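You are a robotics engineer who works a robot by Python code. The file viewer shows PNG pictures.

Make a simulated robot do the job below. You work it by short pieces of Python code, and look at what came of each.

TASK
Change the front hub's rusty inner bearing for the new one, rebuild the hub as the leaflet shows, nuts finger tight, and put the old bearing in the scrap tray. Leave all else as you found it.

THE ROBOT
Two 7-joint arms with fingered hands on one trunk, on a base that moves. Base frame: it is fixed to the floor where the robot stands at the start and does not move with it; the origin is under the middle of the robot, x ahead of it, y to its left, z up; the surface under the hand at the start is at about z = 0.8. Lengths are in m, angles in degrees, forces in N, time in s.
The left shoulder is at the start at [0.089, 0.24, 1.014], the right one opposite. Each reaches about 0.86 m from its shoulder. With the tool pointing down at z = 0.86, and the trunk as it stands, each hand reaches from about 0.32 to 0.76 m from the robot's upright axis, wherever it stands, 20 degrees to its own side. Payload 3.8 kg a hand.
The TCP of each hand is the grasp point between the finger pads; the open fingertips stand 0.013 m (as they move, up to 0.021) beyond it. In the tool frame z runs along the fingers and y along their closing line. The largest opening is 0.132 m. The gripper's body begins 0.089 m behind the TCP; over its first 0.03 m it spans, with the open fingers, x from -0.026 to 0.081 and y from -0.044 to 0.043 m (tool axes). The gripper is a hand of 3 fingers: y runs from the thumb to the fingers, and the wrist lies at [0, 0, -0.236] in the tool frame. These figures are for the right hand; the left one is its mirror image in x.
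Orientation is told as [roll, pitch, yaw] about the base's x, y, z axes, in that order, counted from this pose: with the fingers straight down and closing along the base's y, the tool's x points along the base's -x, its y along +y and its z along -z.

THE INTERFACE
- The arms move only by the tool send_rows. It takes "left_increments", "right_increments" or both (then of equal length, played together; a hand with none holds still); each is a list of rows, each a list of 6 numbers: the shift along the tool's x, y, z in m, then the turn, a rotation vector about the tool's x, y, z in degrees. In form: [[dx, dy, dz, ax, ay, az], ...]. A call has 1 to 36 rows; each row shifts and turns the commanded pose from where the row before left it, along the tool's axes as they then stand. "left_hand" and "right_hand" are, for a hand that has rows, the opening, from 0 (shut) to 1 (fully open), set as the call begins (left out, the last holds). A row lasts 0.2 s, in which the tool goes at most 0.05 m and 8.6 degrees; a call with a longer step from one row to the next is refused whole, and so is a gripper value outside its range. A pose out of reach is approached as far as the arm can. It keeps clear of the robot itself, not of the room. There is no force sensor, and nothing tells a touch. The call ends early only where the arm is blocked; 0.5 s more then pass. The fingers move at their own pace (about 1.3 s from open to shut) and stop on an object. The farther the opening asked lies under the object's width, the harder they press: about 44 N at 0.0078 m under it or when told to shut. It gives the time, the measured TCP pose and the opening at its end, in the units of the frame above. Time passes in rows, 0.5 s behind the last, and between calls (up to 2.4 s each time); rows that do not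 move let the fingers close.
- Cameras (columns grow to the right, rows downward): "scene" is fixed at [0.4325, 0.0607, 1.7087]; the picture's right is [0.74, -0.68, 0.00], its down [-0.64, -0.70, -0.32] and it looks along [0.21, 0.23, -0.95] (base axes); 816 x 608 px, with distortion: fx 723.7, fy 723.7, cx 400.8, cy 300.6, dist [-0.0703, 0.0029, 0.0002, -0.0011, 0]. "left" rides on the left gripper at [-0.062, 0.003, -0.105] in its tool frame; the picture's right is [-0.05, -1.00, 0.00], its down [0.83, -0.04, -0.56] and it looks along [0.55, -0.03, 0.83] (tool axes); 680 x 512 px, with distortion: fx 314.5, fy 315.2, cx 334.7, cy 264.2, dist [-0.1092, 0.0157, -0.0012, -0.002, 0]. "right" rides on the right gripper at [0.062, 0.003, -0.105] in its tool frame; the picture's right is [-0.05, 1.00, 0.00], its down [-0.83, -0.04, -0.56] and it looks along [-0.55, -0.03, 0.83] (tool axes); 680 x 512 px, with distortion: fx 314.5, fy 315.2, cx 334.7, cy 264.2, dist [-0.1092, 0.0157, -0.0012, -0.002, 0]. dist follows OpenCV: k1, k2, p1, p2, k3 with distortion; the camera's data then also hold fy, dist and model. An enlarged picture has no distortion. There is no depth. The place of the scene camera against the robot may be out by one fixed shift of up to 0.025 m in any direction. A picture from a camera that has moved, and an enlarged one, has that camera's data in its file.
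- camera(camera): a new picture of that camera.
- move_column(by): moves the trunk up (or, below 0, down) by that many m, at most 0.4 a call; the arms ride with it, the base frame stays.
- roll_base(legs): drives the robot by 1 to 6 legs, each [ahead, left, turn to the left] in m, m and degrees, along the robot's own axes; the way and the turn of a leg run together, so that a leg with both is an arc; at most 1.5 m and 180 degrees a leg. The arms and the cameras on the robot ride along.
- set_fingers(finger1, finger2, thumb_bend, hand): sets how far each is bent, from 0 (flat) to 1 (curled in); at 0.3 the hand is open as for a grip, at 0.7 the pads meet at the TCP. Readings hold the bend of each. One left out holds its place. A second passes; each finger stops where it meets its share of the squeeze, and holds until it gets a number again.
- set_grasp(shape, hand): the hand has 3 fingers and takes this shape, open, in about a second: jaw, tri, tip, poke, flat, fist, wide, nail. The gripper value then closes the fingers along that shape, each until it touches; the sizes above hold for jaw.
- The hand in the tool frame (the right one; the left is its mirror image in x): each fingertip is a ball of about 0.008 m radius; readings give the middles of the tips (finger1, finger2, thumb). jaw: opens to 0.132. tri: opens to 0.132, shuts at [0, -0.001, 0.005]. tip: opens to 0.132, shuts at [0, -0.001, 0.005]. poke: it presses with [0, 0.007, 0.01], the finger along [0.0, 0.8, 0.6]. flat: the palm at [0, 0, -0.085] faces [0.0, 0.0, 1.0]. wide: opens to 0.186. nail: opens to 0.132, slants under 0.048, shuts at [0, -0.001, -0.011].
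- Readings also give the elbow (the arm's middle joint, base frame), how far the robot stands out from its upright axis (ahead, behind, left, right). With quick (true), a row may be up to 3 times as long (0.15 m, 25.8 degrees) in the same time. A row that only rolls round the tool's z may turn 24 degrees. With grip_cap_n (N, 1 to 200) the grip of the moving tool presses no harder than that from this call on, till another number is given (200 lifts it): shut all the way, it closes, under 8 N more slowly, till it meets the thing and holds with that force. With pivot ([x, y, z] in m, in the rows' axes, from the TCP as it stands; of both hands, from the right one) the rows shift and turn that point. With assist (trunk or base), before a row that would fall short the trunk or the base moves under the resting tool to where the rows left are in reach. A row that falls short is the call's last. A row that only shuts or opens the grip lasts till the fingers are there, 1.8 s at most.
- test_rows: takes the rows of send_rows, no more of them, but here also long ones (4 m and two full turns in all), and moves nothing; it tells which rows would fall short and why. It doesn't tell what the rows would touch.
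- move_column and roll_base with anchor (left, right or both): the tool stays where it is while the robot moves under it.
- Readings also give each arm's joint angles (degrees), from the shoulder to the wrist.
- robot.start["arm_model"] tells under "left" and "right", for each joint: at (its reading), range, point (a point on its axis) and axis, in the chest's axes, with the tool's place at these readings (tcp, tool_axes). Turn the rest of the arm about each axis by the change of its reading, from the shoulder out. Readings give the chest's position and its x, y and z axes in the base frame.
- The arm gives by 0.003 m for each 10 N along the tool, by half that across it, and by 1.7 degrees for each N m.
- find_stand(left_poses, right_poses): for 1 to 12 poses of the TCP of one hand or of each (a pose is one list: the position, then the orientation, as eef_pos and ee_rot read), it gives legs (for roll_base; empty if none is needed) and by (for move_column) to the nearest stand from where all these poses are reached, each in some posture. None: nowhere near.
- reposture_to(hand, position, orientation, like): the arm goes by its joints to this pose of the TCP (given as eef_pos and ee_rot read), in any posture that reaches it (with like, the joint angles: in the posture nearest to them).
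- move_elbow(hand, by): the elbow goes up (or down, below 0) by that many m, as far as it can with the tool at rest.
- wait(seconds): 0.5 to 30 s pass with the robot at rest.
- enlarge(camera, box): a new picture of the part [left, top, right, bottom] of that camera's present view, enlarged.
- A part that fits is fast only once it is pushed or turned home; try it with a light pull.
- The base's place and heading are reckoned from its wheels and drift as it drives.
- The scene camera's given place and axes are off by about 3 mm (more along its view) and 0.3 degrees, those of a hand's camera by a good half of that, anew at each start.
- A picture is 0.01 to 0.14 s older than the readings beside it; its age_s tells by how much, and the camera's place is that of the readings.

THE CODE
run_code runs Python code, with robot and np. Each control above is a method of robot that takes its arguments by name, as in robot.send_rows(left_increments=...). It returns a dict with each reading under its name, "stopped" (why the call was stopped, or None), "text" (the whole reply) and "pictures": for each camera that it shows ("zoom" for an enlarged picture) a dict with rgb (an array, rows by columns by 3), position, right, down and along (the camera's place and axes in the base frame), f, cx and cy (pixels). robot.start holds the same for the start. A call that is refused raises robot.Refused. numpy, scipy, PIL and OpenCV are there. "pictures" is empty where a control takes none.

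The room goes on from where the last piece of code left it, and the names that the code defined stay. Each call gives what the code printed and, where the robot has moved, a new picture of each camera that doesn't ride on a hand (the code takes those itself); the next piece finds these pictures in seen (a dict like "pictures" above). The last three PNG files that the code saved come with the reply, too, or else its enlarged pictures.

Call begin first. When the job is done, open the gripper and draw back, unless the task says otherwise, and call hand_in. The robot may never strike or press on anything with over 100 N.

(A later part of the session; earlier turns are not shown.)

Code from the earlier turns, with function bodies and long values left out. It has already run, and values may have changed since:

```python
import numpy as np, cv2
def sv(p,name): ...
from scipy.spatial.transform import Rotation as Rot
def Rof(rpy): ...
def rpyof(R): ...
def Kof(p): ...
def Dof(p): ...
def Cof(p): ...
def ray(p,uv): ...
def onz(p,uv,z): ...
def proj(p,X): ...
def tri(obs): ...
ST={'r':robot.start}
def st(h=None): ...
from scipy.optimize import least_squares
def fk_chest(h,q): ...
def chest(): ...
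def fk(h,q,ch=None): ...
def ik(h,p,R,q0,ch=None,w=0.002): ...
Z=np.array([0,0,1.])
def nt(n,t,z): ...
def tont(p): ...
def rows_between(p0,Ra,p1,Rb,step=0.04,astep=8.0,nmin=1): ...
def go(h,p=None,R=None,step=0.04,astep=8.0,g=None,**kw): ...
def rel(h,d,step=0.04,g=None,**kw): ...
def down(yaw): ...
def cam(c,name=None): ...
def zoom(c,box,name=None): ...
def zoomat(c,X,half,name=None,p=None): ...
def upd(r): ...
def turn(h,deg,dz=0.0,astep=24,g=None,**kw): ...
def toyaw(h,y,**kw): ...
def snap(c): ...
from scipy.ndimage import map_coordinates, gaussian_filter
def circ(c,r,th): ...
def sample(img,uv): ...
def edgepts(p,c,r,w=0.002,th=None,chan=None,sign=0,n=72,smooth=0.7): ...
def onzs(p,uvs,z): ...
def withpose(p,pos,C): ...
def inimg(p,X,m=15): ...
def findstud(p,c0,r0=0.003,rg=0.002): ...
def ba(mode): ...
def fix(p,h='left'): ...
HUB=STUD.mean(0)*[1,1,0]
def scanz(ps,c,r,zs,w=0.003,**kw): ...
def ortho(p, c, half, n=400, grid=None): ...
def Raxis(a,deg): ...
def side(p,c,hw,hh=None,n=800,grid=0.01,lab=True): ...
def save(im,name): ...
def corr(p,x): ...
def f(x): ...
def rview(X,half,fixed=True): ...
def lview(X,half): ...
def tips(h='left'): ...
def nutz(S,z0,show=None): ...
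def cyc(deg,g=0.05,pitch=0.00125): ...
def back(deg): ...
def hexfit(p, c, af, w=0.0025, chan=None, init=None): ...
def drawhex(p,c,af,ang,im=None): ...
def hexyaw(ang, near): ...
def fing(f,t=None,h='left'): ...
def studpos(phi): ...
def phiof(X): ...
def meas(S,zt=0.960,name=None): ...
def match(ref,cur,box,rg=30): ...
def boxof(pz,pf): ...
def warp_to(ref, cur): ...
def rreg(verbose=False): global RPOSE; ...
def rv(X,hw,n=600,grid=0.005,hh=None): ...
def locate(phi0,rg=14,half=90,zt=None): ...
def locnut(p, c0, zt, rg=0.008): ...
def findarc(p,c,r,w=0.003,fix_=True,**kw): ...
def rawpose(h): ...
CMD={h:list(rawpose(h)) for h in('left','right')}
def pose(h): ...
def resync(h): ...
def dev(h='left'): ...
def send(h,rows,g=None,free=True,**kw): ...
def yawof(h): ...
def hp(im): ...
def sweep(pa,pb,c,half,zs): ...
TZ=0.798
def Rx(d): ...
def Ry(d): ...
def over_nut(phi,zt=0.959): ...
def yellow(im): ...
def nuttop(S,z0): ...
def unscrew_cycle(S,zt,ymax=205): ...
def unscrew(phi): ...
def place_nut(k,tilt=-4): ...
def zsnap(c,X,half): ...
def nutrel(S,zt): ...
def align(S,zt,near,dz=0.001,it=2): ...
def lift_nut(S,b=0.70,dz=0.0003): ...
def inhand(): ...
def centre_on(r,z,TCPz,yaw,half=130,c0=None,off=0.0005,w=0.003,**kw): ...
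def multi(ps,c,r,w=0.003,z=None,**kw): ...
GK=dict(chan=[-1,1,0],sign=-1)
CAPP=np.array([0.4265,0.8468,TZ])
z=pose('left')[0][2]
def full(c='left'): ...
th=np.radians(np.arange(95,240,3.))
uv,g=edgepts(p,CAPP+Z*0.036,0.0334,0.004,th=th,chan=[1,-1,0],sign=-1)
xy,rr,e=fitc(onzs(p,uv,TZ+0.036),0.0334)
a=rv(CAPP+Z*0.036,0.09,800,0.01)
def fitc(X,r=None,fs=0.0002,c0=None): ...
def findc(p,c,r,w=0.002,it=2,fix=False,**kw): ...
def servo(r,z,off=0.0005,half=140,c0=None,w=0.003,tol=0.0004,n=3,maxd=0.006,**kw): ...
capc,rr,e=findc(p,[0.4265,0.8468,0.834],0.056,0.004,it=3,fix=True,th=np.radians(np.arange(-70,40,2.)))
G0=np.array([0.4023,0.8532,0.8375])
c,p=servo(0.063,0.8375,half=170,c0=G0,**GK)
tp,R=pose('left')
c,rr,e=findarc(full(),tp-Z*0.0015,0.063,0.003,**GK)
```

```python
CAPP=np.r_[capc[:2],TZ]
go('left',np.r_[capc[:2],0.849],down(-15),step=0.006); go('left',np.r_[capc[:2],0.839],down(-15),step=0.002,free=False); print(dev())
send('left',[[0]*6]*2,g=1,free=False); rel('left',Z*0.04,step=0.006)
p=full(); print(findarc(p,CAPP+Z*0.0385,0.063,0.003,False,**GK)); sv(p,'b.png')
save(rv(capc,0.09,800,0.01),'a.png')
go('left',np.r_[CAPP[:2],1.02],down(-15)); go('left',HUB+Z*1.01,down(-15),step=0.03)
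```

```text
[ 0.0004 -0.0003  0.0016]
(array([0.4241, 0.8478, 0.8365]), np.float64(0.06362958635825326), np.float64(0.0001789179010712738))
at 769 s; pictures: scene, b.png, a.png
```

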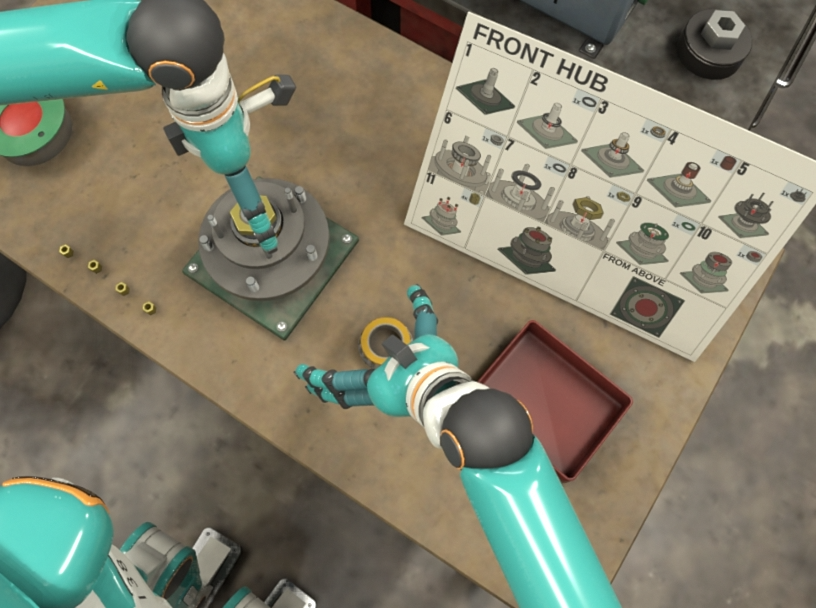

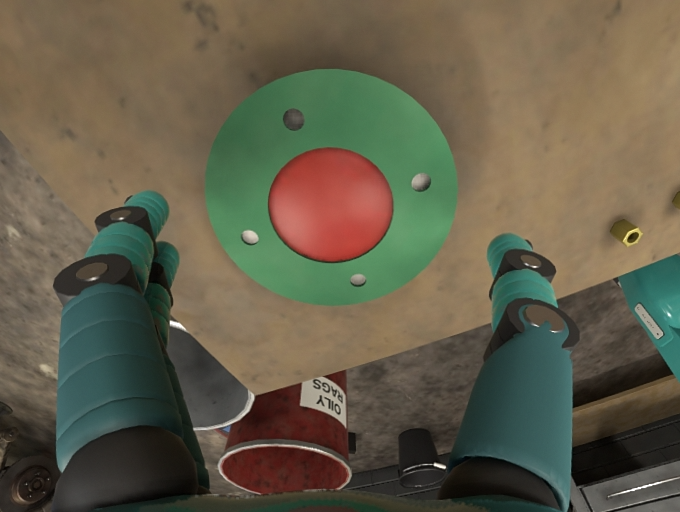

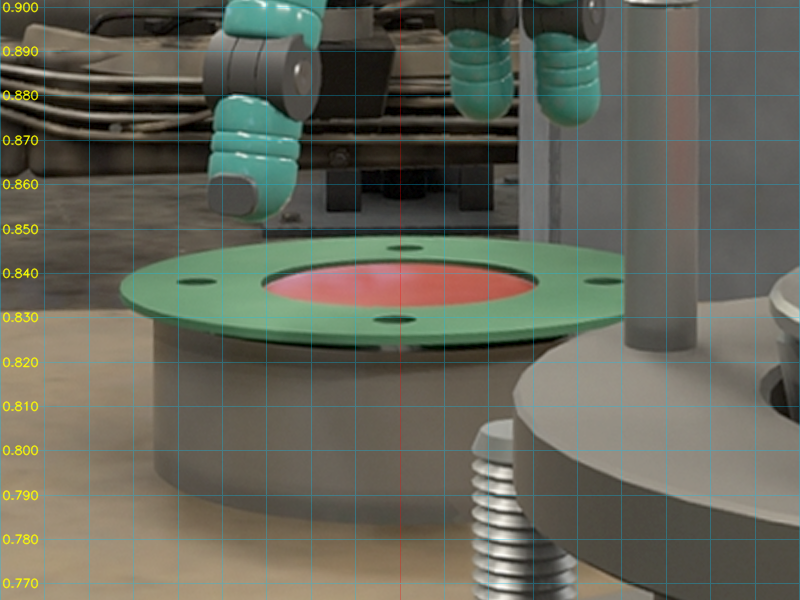

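```python
def hubangle(p,ctr=None,z=0.959,rg=0.0015):
    ctr=HUB if ctr is None else ctr
    img=gaussian_filter(p['rgb'].astype(float),(1,1,0)); th=np.linspace(0,2*np.pi,16,endpoint=False); best=[]
    ring=np.c_[np.cos(th),np.sin(th),0*th]
    def sc(ph,dx,dy):
        a=np.radians(ph+90*np.arange(4)); C=np.c_[ctr[0]+dx+0.046*np.cos(a),ctr[1]+dy+0.046*np.sin(a),np.full(4,z)]
        vi=sample(img,proj(p,(C[:,None]+0.0024*ring).reshape(-1,3))); vo=sample(img,proj(p,(C[:,None]+0.0036*ring).reshape(-1,3)))
        d=(vi-vo).mean(1); return np.mean(np.sign(d)*np.sqrt(abs(d)))
    g=np.linspace(-rg,rg,5); b=max((sc(ph,dx,dy),ph,dx,dy) for ph in np.arange(0,90,1.0) for dx in g for dy in g)
    x=np.array(b[1:]); s=b[0]; stp=np.array([0.5,0.0004,0.0004])
    for it in range(4):
        imp=True
        while imp:
            imp=False
            for k in range(3):
                for sg in(1,-1):
                    y=x.copy(); y[k]+=sg*stp[k]; s2=sc(*y)
                    if s2>s: x,s,imp=y,s2,True
        stp/=2
    return x[0]%90,np.array([ctr[0]+x[1],ctr[1]+x[2],z]),s
def drawc(p,im,c,r,col=(255,0,255)):
    uv=proj(p,circ(c,r,np.linspace(0,2*np.pi,60))); cv2.polylines(im,[np.round(uv*16).astype(np.int32)],True,col,1,cv2.LINE_AA,4); return im
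def drawstuds(p,ph,c,r=0.003,im=None):
    im=p['rgb'].copy() if im is None else im
    for a in np.radians(ph+90*np.arange(4)): drawc(p,im,c+0.046*np.array([np.cos(a),np.sin(a),0]),r)
    return im
def gapyaw(ph,near):
    y=ph+45-90; return y+90*np.round((near-y)/90)
send('left',[[0]*6],g=0.5); toyaw('left',-64); go('left',HUB+Z*0.99,down(-64))
p=lview(HUB+Z*0.94,130); ph,cs,s=hubangle(p); c,ang,sc=hexfit(p,HUB+Z*0.9355,0.046,w=0.002); print(ph,cs-HUB,s,c-HUB,ang,gapyaw(ph,-64),hexyaw(ang,-100))
save(drawhex(p,c,0.046,ang,drawstuds(p,ph,cs)),'b.png')
y=gapyaw(ph,-64); go('left',np.r_[c[:2],0.965],down(y),step=0.008); st('left'); print(dev()); save(rv(HUB+Z*0.95,0.08,800,0.01),'a.png'); cam('left','c.png')
```

```text
68.5625 [ 0.0011 -0.0006  0.959 ] 9.19109791739449 [ 0.0004 -0.0003  0.9355] 44.25 -66.4375 -105.75
left [0.5562 0.4572 0.9648] [0.0, 0.0, -66.3] w 0.0655 q [89.6, 42.5, -66.7, 81.5, -92.0, 93.4, -113.9] t 774.1
[-0.0002  0.0005 -0.0001]
at 774 s; pictures: scene, b.png, a.png, c.png
```

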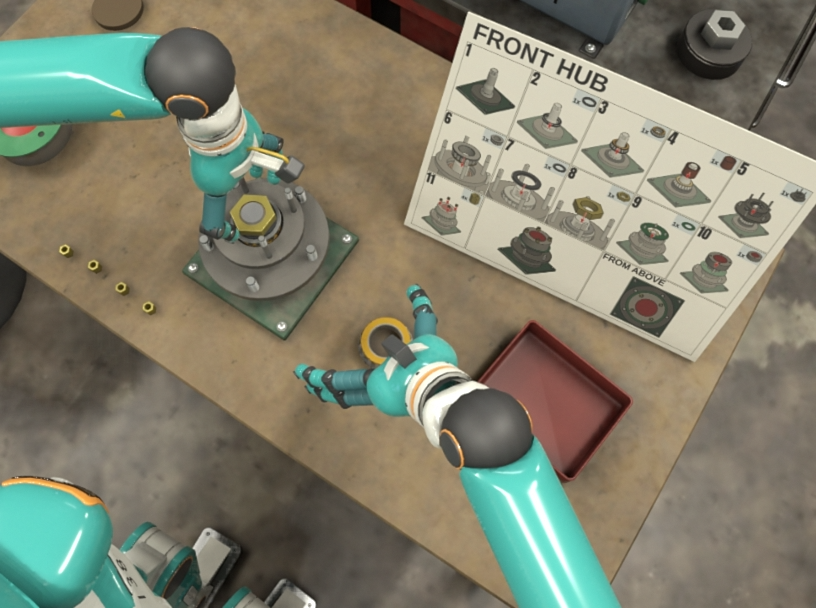

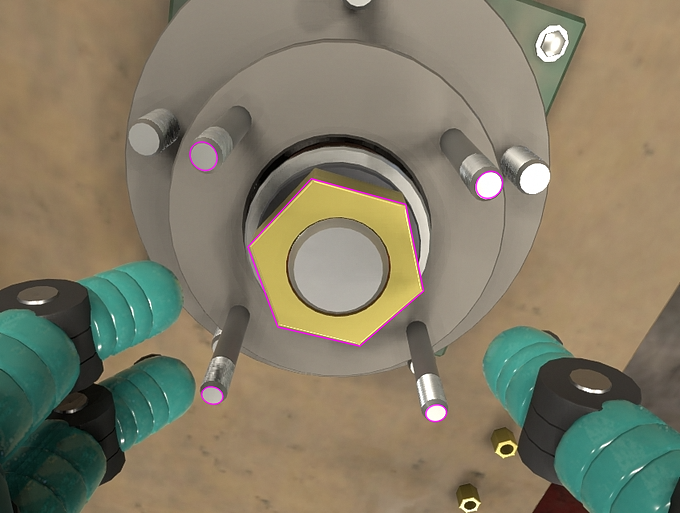

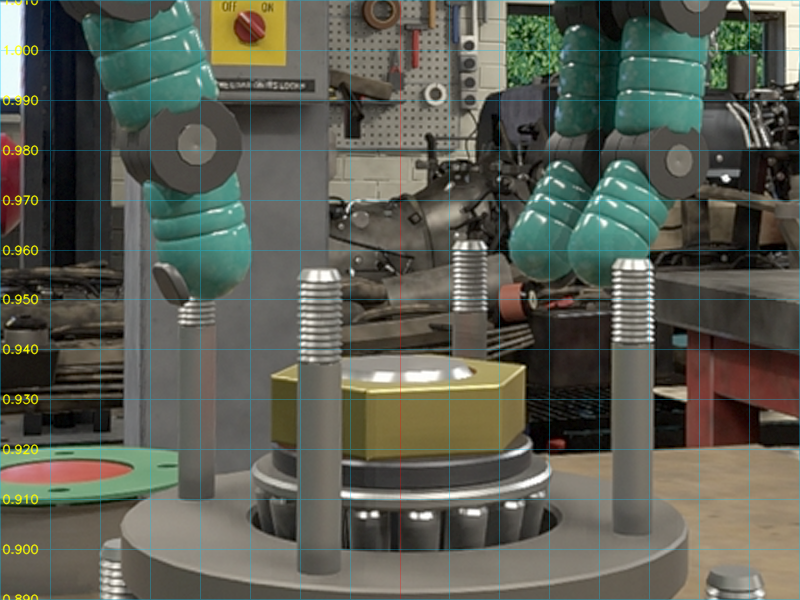

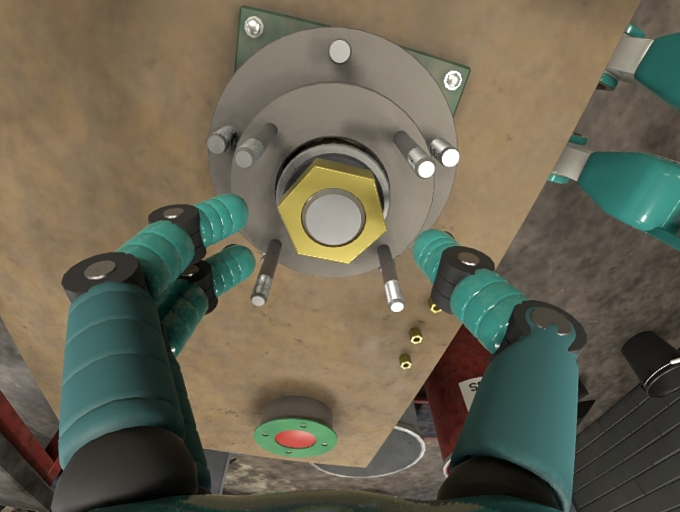

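```python
rel('left',Z*(0.936-pose('left')[0][2]),step=0.005); print(dev())
turn('left',-105.75-yawof('left'),astep=4); print(dev())
def bignut(zt):
    p=lview(HUB+Z*zt,130); c,ang,sc=hexfit(p,np.r_[pose('left')[0][:2],zt],0.046,w=0.002); tp,R=pose('left')
    return c,ang,R.T@(c-tp),drawhex(p,c,0.046,ang)
c,ang,v,im=bignut(0.9355); print(ang,v); rel('left',(c-pose('left')[0])*[1,1,0],free=False)
send('left',[[0]*6]*3,g=0.2,grip_cap_n=25,free=False); tips(); print(dev()); im1=bignut(0.9355)[3]
turn('left',40,dz=0.0002,astep=5,free=False); tips(); print(dev()); st('left')
c,ang,v,im2=bignut(0.9355); print(ang,v)
save(np.hstack([im1,im2]),'a.png'); save(rv(HUB+Z*0.935,0.06,800,0.005),'b.png')
```

```text
[ 0.0004 -0.0008  0.0002]
[ 0.0005  0.004  -0.0001]
42.75 [-0.0023 -0.0005  0.0005]
w 0.0409 [0.58, 0.58, 0.58] [[-0.012, 0.0288, 0.0051], [0.0118, 0.0288, 0.0051], [0.0001, -0.0281, 0.0039]]
[ 0.0008  0.0033 -0.0008]
w 0.041 [0.58, 0.57, 0.58] [[-0.012, 0.0288, 0.0051], [0.0118, 0.0288, 0.0051], [0.0001, -0.0281, 0.0039]]
[ 0.0007  0.0034 -0.0009]
left [0.5561 0.4578 0.9354] [0.0, 0.3, -66.4] w 0.041 q [87.5, 41.7, -68.3, 81.5, -93.8, 91.0, -113.8] t 781.8
22.687500000000004 [0.0003 0.0008 0.0008]
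at 782 s; pictures: scene, a.png, b.png
```

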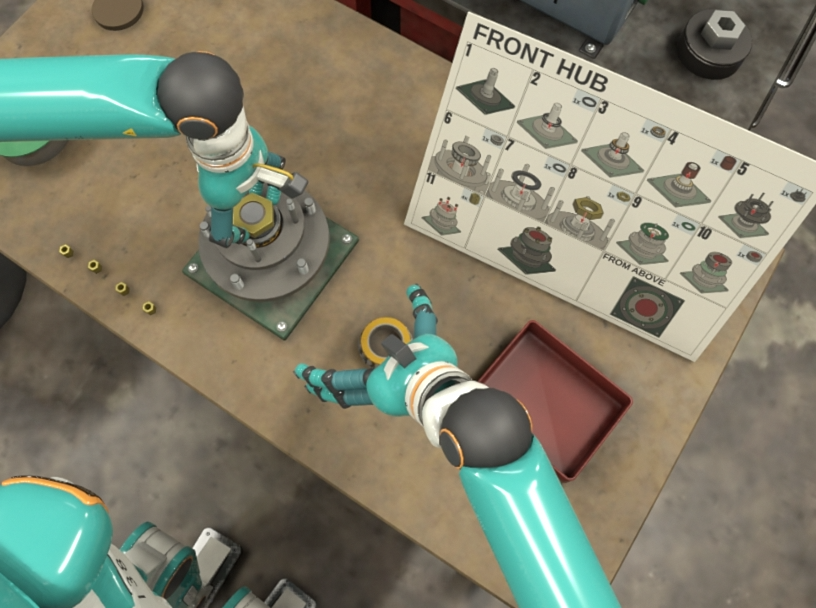

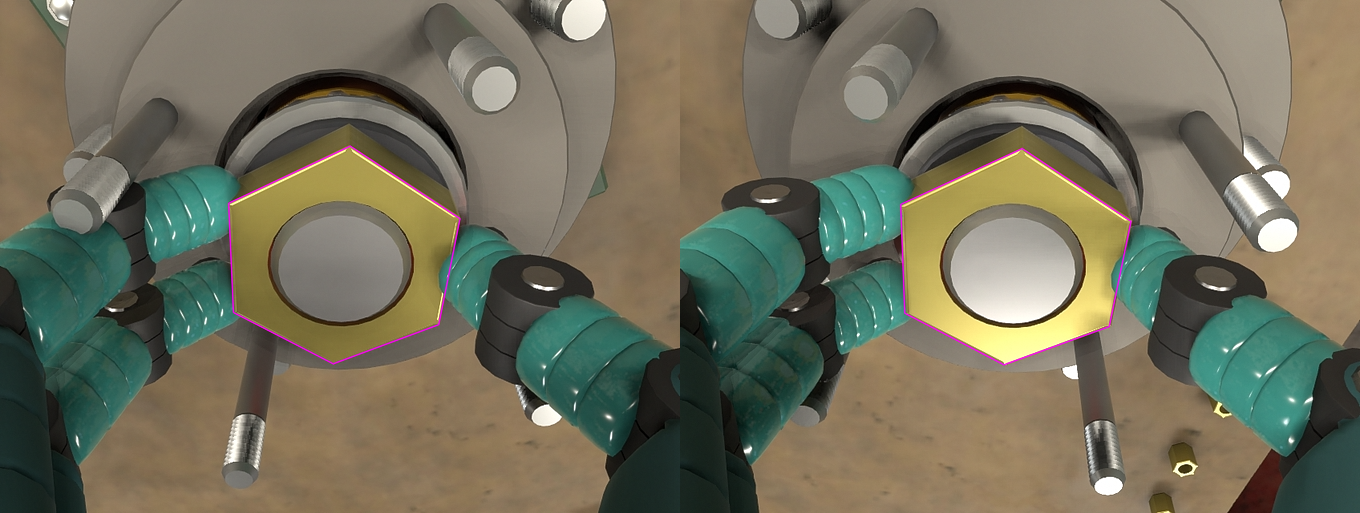

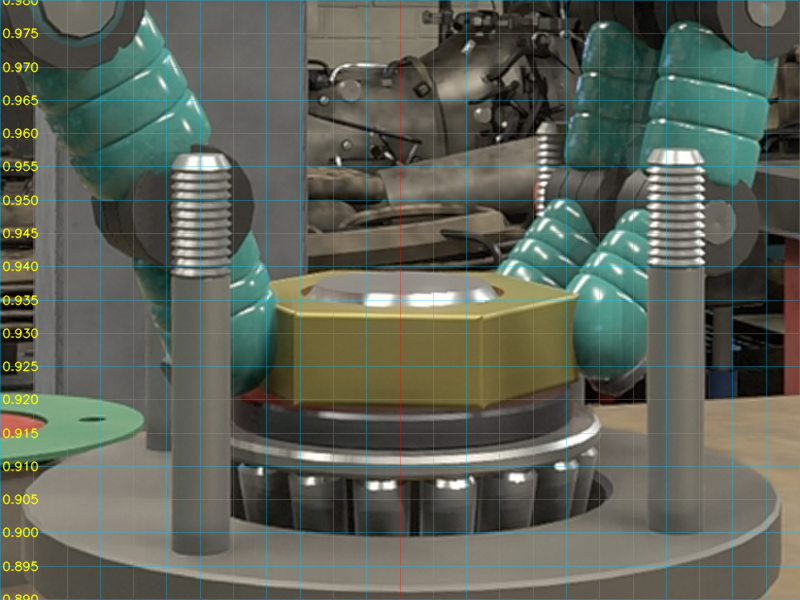

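```python
def anchor(c,ref=None):
    ref=HUB if ref is None else ref; d=(ref-c)*[1,1,0]; CMD['left'][0]+=d; return d
print(anchor(c),dev())
turn('left',260,dz=0.0015*260/360,astep=8,free=False); tips(); print(dev()); st('left')
c,ang,v,im2=bignut(0.937); print(ang,v); a=rv(HUB+Z*0.935,0.04,700,0.005)
send('left',[[0]*6],g=0.5,free=False); print(dev())
turn('left',-300,astep=8,free=False); print(dev()); st('left'); c,ang,v,im3=bignut(0.937); print(ang,v)
save(np.hstack([im2,im3]),'a.png'); save(np.hstack([a,rv(HUB+Z*0.935,0.04,700,0.005)]),'b.png')
```

```text
[ 0.0001  0.0019 -0.    ] [ 0.0006  0.0015 -0.0009]
w 0.0365 [0.6, 0.6, 0.59] [[-0.0128, 0.025, 0.0042], [0.0125, 0.0238, 0.0045], [0.0006, -0.0264, 0.0033]]
[-0.0007 -0.0004  0.0006]
left [0.5548 0.4559 0.9379] [0.1, 0.1, -167.1] w 0.0365 q [83.4, 40.2, -61.1, 82.0, -98.5, 95.5, 145.1] t 788.7
43.12500000000001 [ 0.0017 -0.0004  0.0003]
[ 0.0002 -0.0016 -0.0023]
[ 0.0003  0.0018 -0.0012]
left [0.5558 0.4581 0.9361] [0.0, 0.4, -105.2] w 0.0665 q [88.3, 42.1, -69.7, 81.5, -93.1, 90.1, -152.7] t 798.6
41.43750000000001 [-0.0004  0.0006  0.0003]
at 799 s; pictures: scene, a.png, b.png
```

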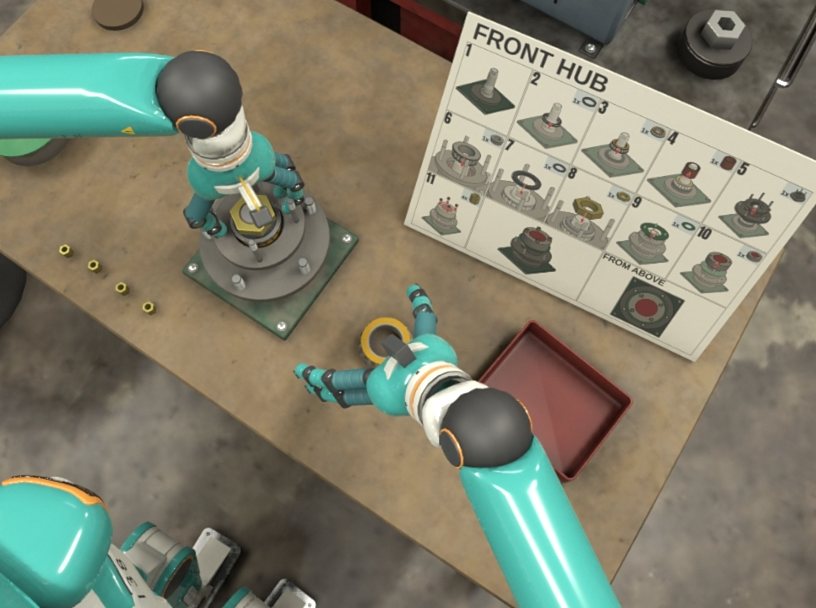

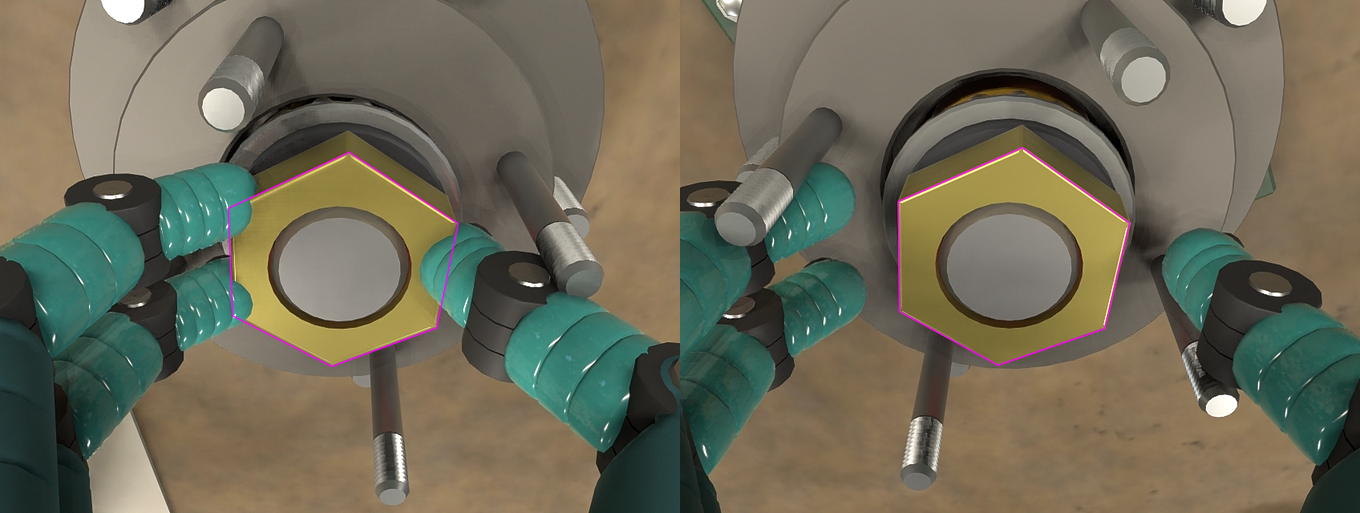

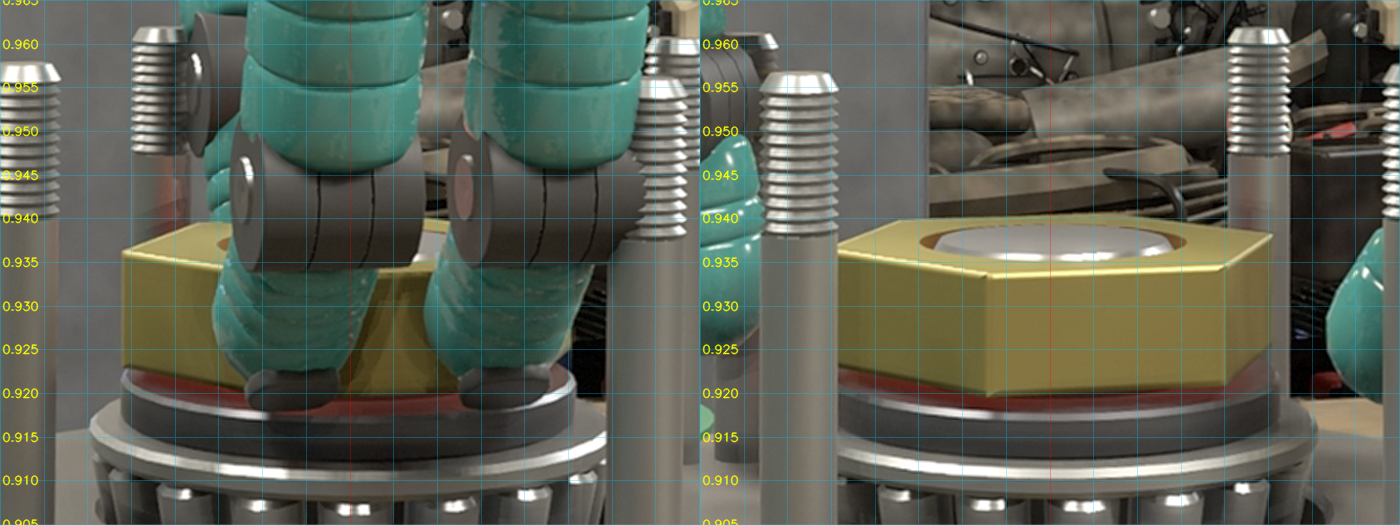

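```python
def bigcycle(zt,deg=300,cap=15):
    c,ang,v,im=bignut(zt); tp=pose('left')[0]; y=hexyaw(ang,-106)
    rel('left',(c-tp)*[1,1,0]+Z*(zt+0.0003-tp[2]),free=False); anchor(c)
    if abs(y-yawof('left'))>1: turn('left',y-yawof('left'),astep=4,free=False)
    send('left',[[0]*6]*2,g=0.2,grip_cap_n=cap,free=False); w0=ST['r']['left_grip_width']
    turn('left',deg,dz=0.0015*deg/360,astep=9,free=False); w1=ST['r']['left_grip_width']; d=dev()
    send('left',[[0]*6],g=0.5,free=False); turn('left',-deg,astep=9,free=False)
    print(y,w0,w1,d,dev()); return rv(HUB+Z*0.935,0.035,500,0.005)
ims=[]; zt=0.9368
for k in range(3):
    ims.append(bigcycle(zt)); zt+=0.00125
save(np.hstack(ims),'a.png'); save(bignut(zt)[3],'b.png')
```

```text
-108.5625 0.0417 0.0371 [-0.0022 -0.0018 -0.0012] [ 0.0003  0.0016 -0.0033]
-109.3125 0.0419 0.0352 [-0.002  -0.0017 -0.0017] [-0.0007  0.0017 -0.0035]
-101.4375 0.0458 0.0317 [-0.0024  0.0007 -0.0025] [ 0.0006  0.0016 -0.0056]
at 854 s; pictures: scene, a.png, b.png
```

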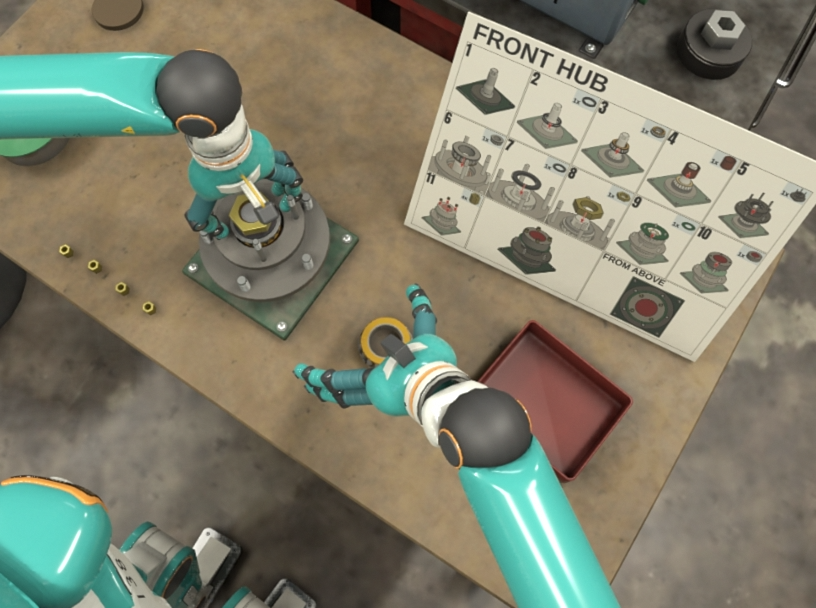

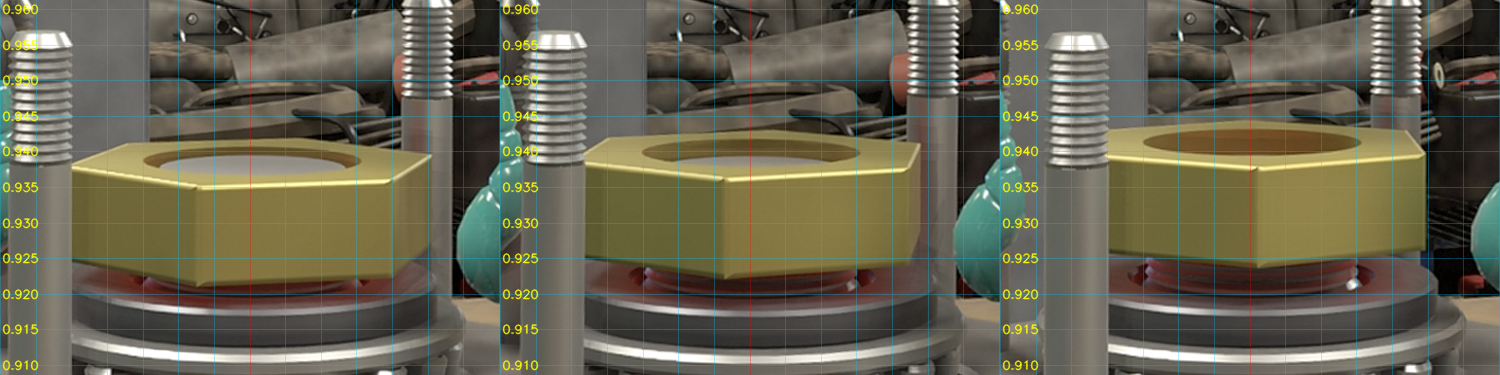

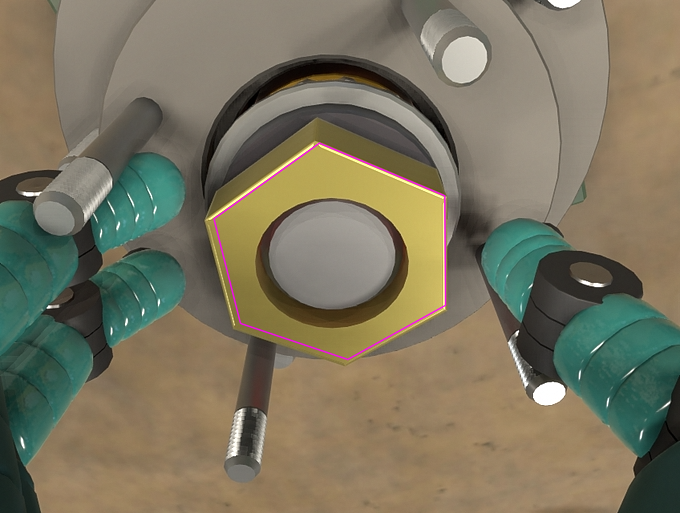

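```python
def sync(h='left',n=3):
    ps=[];Rs=[]
    for k in range(n):
        s=0.0003*(-1)**k*(0.5 if k in(0,n-1) else 1)
        r=upd(robot.send_rows(**{h+'_increments':[[0,0,0,0,0,0.3*(-1)**k*(0.5 if k in(0,n-1) else 1)]]})); p,R=rawpose(h); ps.append(p); Rs.append(R)
    CMD[h]=[np.mean(ps,0),Rot.from_matrix(Rs).mean().as_matrix()]; return np.std(ps,0)
print(sync()); st('left')
def bigcycle(zt,deg=300,cap=15,sgn=1):
    sync(); c,ang,v,im=bignut(zt); tp=pose('left')[0]; y=hexyaw(ang,-106 if sgn>0 else 190)
    rel('left',(c-tp)*[1,1,0]+Z*(zt+0.0003-tp[2]),free=False)
    if abs(y-yawof('left'))>1: turn('left',y-yawof('left'),astep=4,free=False)
    d0=dev(); send('left',[[0]*6]*2,g=0.2,grip_cap_n=cap,free=False); w0=ST['r']['left_grip_width']; d1=dev()
    turn('left',sgn*deg,dz=sgn*0.0015*deg/360,astep=9,free=False); w1=ST['r']['left_grip_width']; d=dev()
    send('left',[[0]*6],g=0.5,free=False); d2=dev(); turn('left',-sgn*deg,astep=9,free=False)
    print(y,w0,w1,d0,d1,d,d2,dev()); return rv(HUB+Z*0.935,0.035,500,0.005)
im=bigcycle(0.9405); save(im,'a.png'); sync(); save(bignut(0.941)[3],'b.png')
```

```text
[0.0001 0.     0.0001]
left [0.5565 0.4581 0.9352] [-0.4, 0.3, -100.9] w 0.0663 q [88.3, 41.8, -69.6, 81.0, -92.9, 90.3, -148.5] t 855.2
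-91.3125 0.0424 0.0321 [ 0.0011 -0.0048  0.0015] [ 0.0007 -0.0052  0.001 ] [-0.0025 -0.0033  0.0018] [-0.0005 -0.006  -0.0007] [ 0.0065 -0.0117  0.0024]
at 877 s; pictures: scene, a.png, b.png
```

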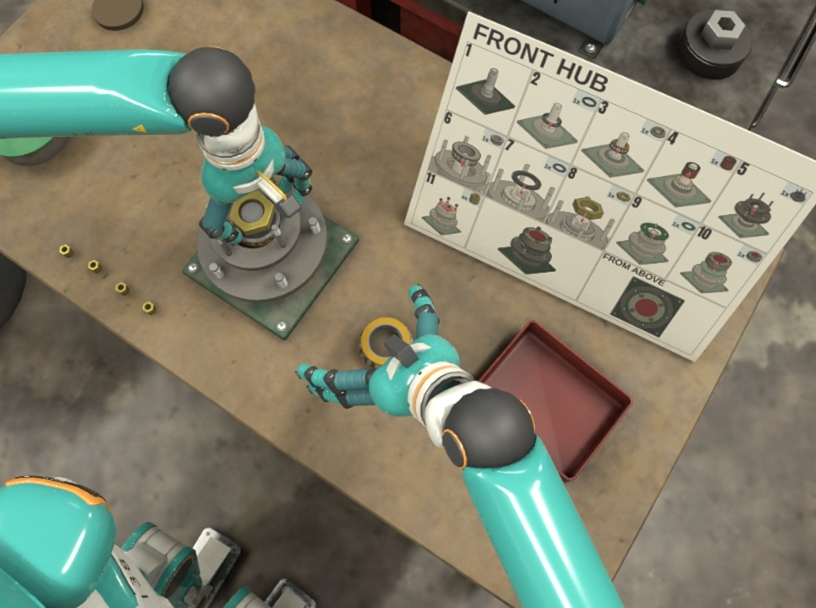

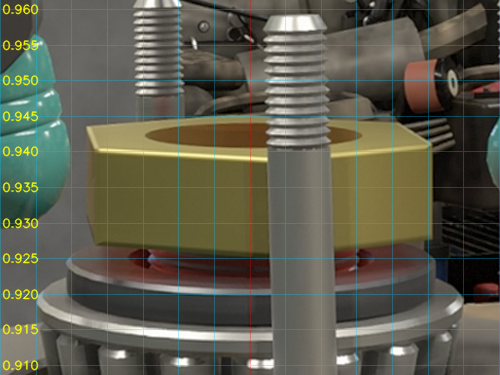

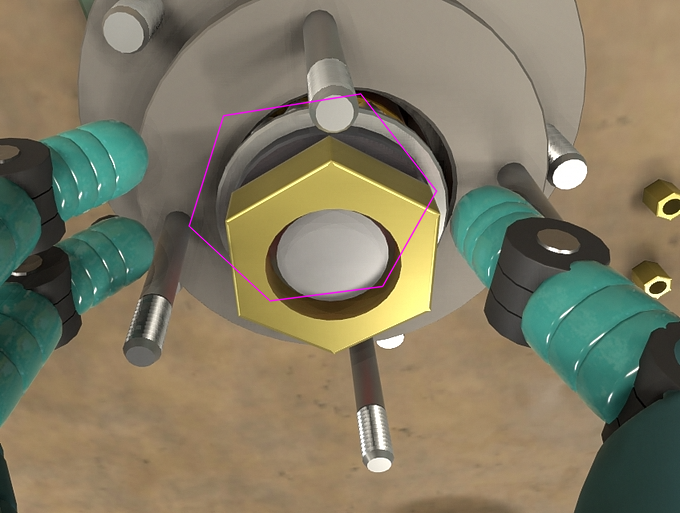

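```python
r=upd(robot.wait(seconds=1)); print(r['text']); print(pose('left')[0])
rreg(True); save(rv(HUB+Z*0.90,0.11,1000,0.01),'a.png'); cam('left','b.png'); sv(zoomat('scene',HUB+Z*0.92,90),'c.png')
```

```text
time_s: 877.7
left_eef_pos: [0.5626, 0.4451, 0.9444]
left_ee_rot: [0.1, -0.2, -91.2]
left_grip_width: 0.0655
left_shape: jaw
left_bend: [0.5, 0.5, 0.5]
left_fingertips: [[-0.0129, 0.0405, 0.0053], [0.0119, 0.0409, 0.0041], [-0.0002, -0.0419, 0.0045]]
left_joint angles: [89.7, 40.7, -69.0, 80.2, -92.4, 90.8, -138.4]
left_elbow: [0.322, 0.6274, 1.1788]
right_eef_pos: [0.5508, 0.253, 0.949]
right_ee_rot: [-0.1, -45.2, 87.8]
right_grip_width: 0.1323
right_shape: jaw
right_bend: [0.3, 0.3, 0.3]
right_fingertips: [[0.0111, 0.0743, 0.0054], [-0.0119, 0.0744, 0.0044], [0.0, -0.0752, 0.0043]]
right_joint angles: [57.9, 63.4, -48.6, 112.7, 91.4, -50.5, -110.6]
right_elbow: [0.425, -0.1852, 1.1053]
trunk travel left (down, up): [-0.473, 0.008]
robot x, y, heading: [0.0742, 0.2196, 14.8]
stands out: [0.602, 0.28, 0.398, 0.554]
chest position: [0.0688, 0.2138, 1.1762]
chest axes: [[0.9536, 0.2514, -0.1655], [-0.2546, 0.967, 0.0015], [0.1604, 0.0407, 0.9862]]
[0.5625 0.4451 0.9444]
[(array([ 2.6857, -0.1573]), np.float32(0.9807529)), (array([ 6.2974, -4.4429]), np.float32(0.62505907))]
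at 878 s; pictures: scene, a.png, b.png, c.png
```

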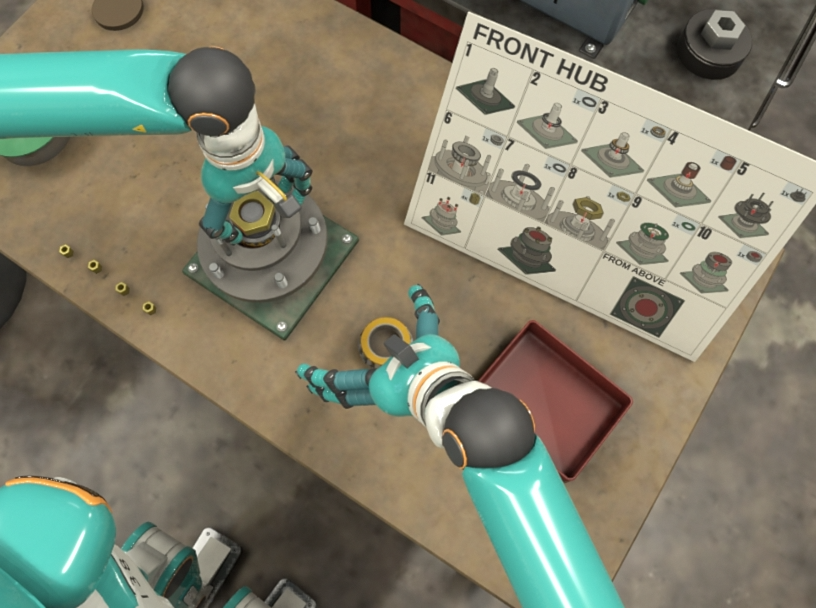

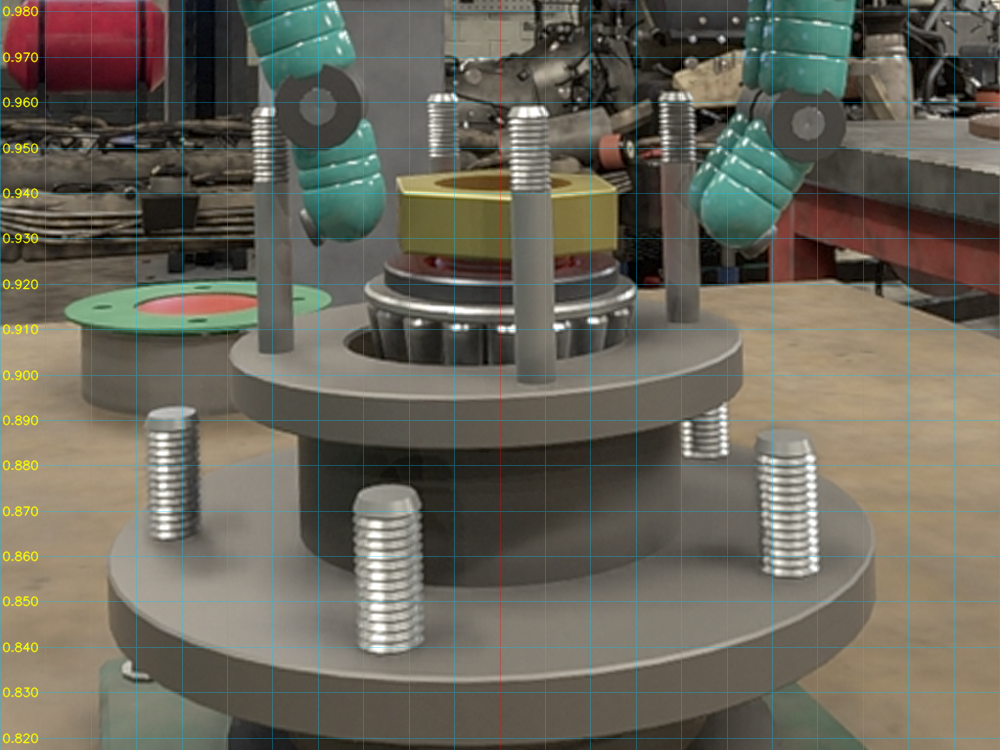

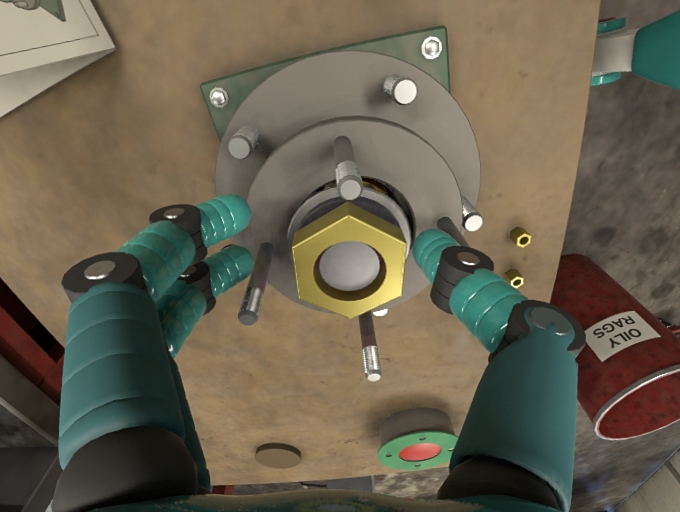

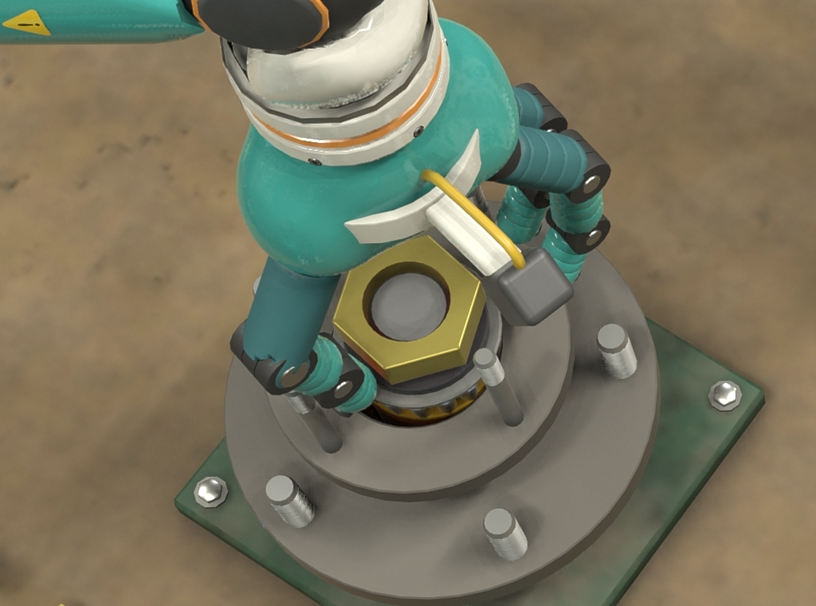

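```python
resync('left'); go('left',np.array([0.5600,0.4500,0.9445]),down(-76),step=0.002,astep=4,free=False); print(dev()); resync('left'); st('left')
a=rv(HUB+Z*0.92,0.08,800,0.01)
go('left',np.array([0.5575,0.4550,0.95]),down(-70),step=0.002,astep=4,free=False); print(dev()); resync('left')
go('left',np.array([0.5561,0.4569,0.99]),down(-70),step=0.005,free=False); print(dev()); sync(); st('left')
rreg(True); save(np.hstack([a,rv(HUB+Z*0.92,0.08,800,0.01)]),'a.png'); sv(lview(HUB+Z*0.93,120),'b.png')
```

```text
[0.0018 0.0065 0.0014]
left [0.5618 0.4565 0.9459] [-0.1, -0.1, -76.2] w 0.0645 q [89.3, 41.9, -68.7, 80.6, -92.4, 91.1, -124.2] t 879.0
[-0.0078 -0.0045 -0.0035]
[-0.0007  0.0041 -0.0013]
left [0.5556 0.4609 0.9889] [-0.1, 0.1, -68.9] w 0.0667 q [92.4, 43.9, -66.7, 81.7, -89.5, 95.0, -116.6] t 883.6
[(array([-1.2344, -3.0746]), np.float32(0.987231)), (array([ 0.4135, -2.7309]), np.float32(0.8538329))]
at 884 s; pictures: scene, a.png, b.png
```

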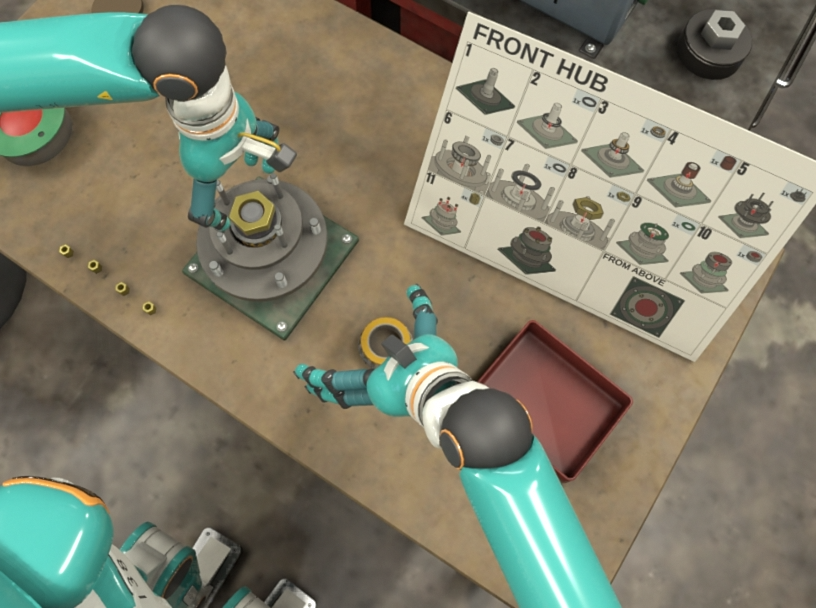

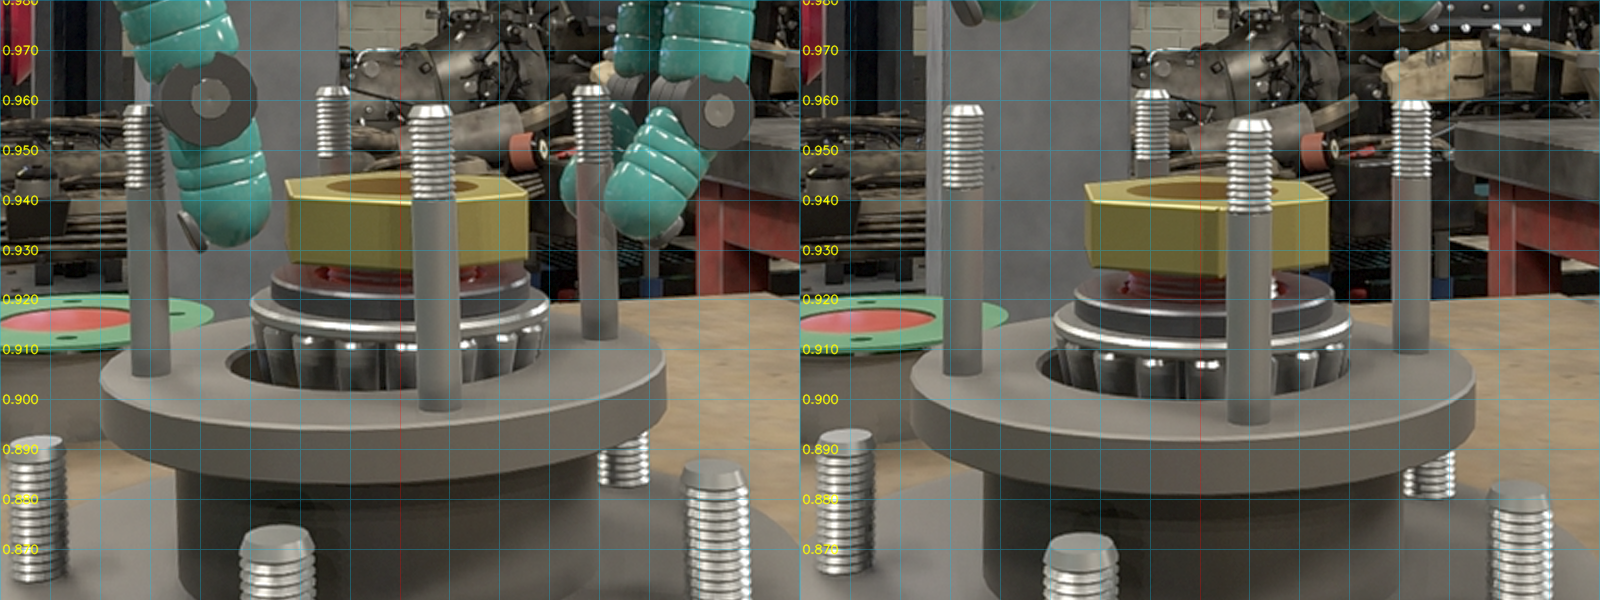

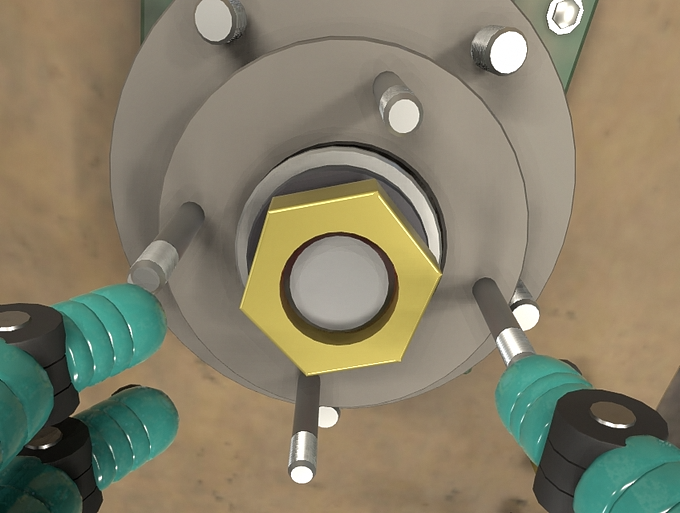

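```python
go('left',HUB+Z*0.995,down(-25)); sync()
p=lview(HUB+Z*0.94,130); ph,cs,s=hubangle(p,rg=0.004); c,ang,sc=hexfit(p,HUB+Z*0.9415,0.046,w=0.002); print(ph,cs-HUB,s,c-HUB,ang,sc)
for near in (-110,-25,65,155):
    y=gapyaw(ph,near); print(y,hexyaw(ang,y)-y)
save(drawhex(p,c,0.046,ang,drawstuds(p,ph,cs)),'b.png'); save(rv(HUB+Z*0.93,0.04,800,0.005),'a.png')
```

```text
9.75 [-0.001   0.0018  0.959 ] 7.9945295655953075 [0.0009 0.0011 0.9415] 3.0000000000000004 8.571180489104254
-125.25 -21.75
-35.25 8.25
54.75 -21.75
144.75 8.25
at 886 s; pictures: scene, b.png, a.png
```

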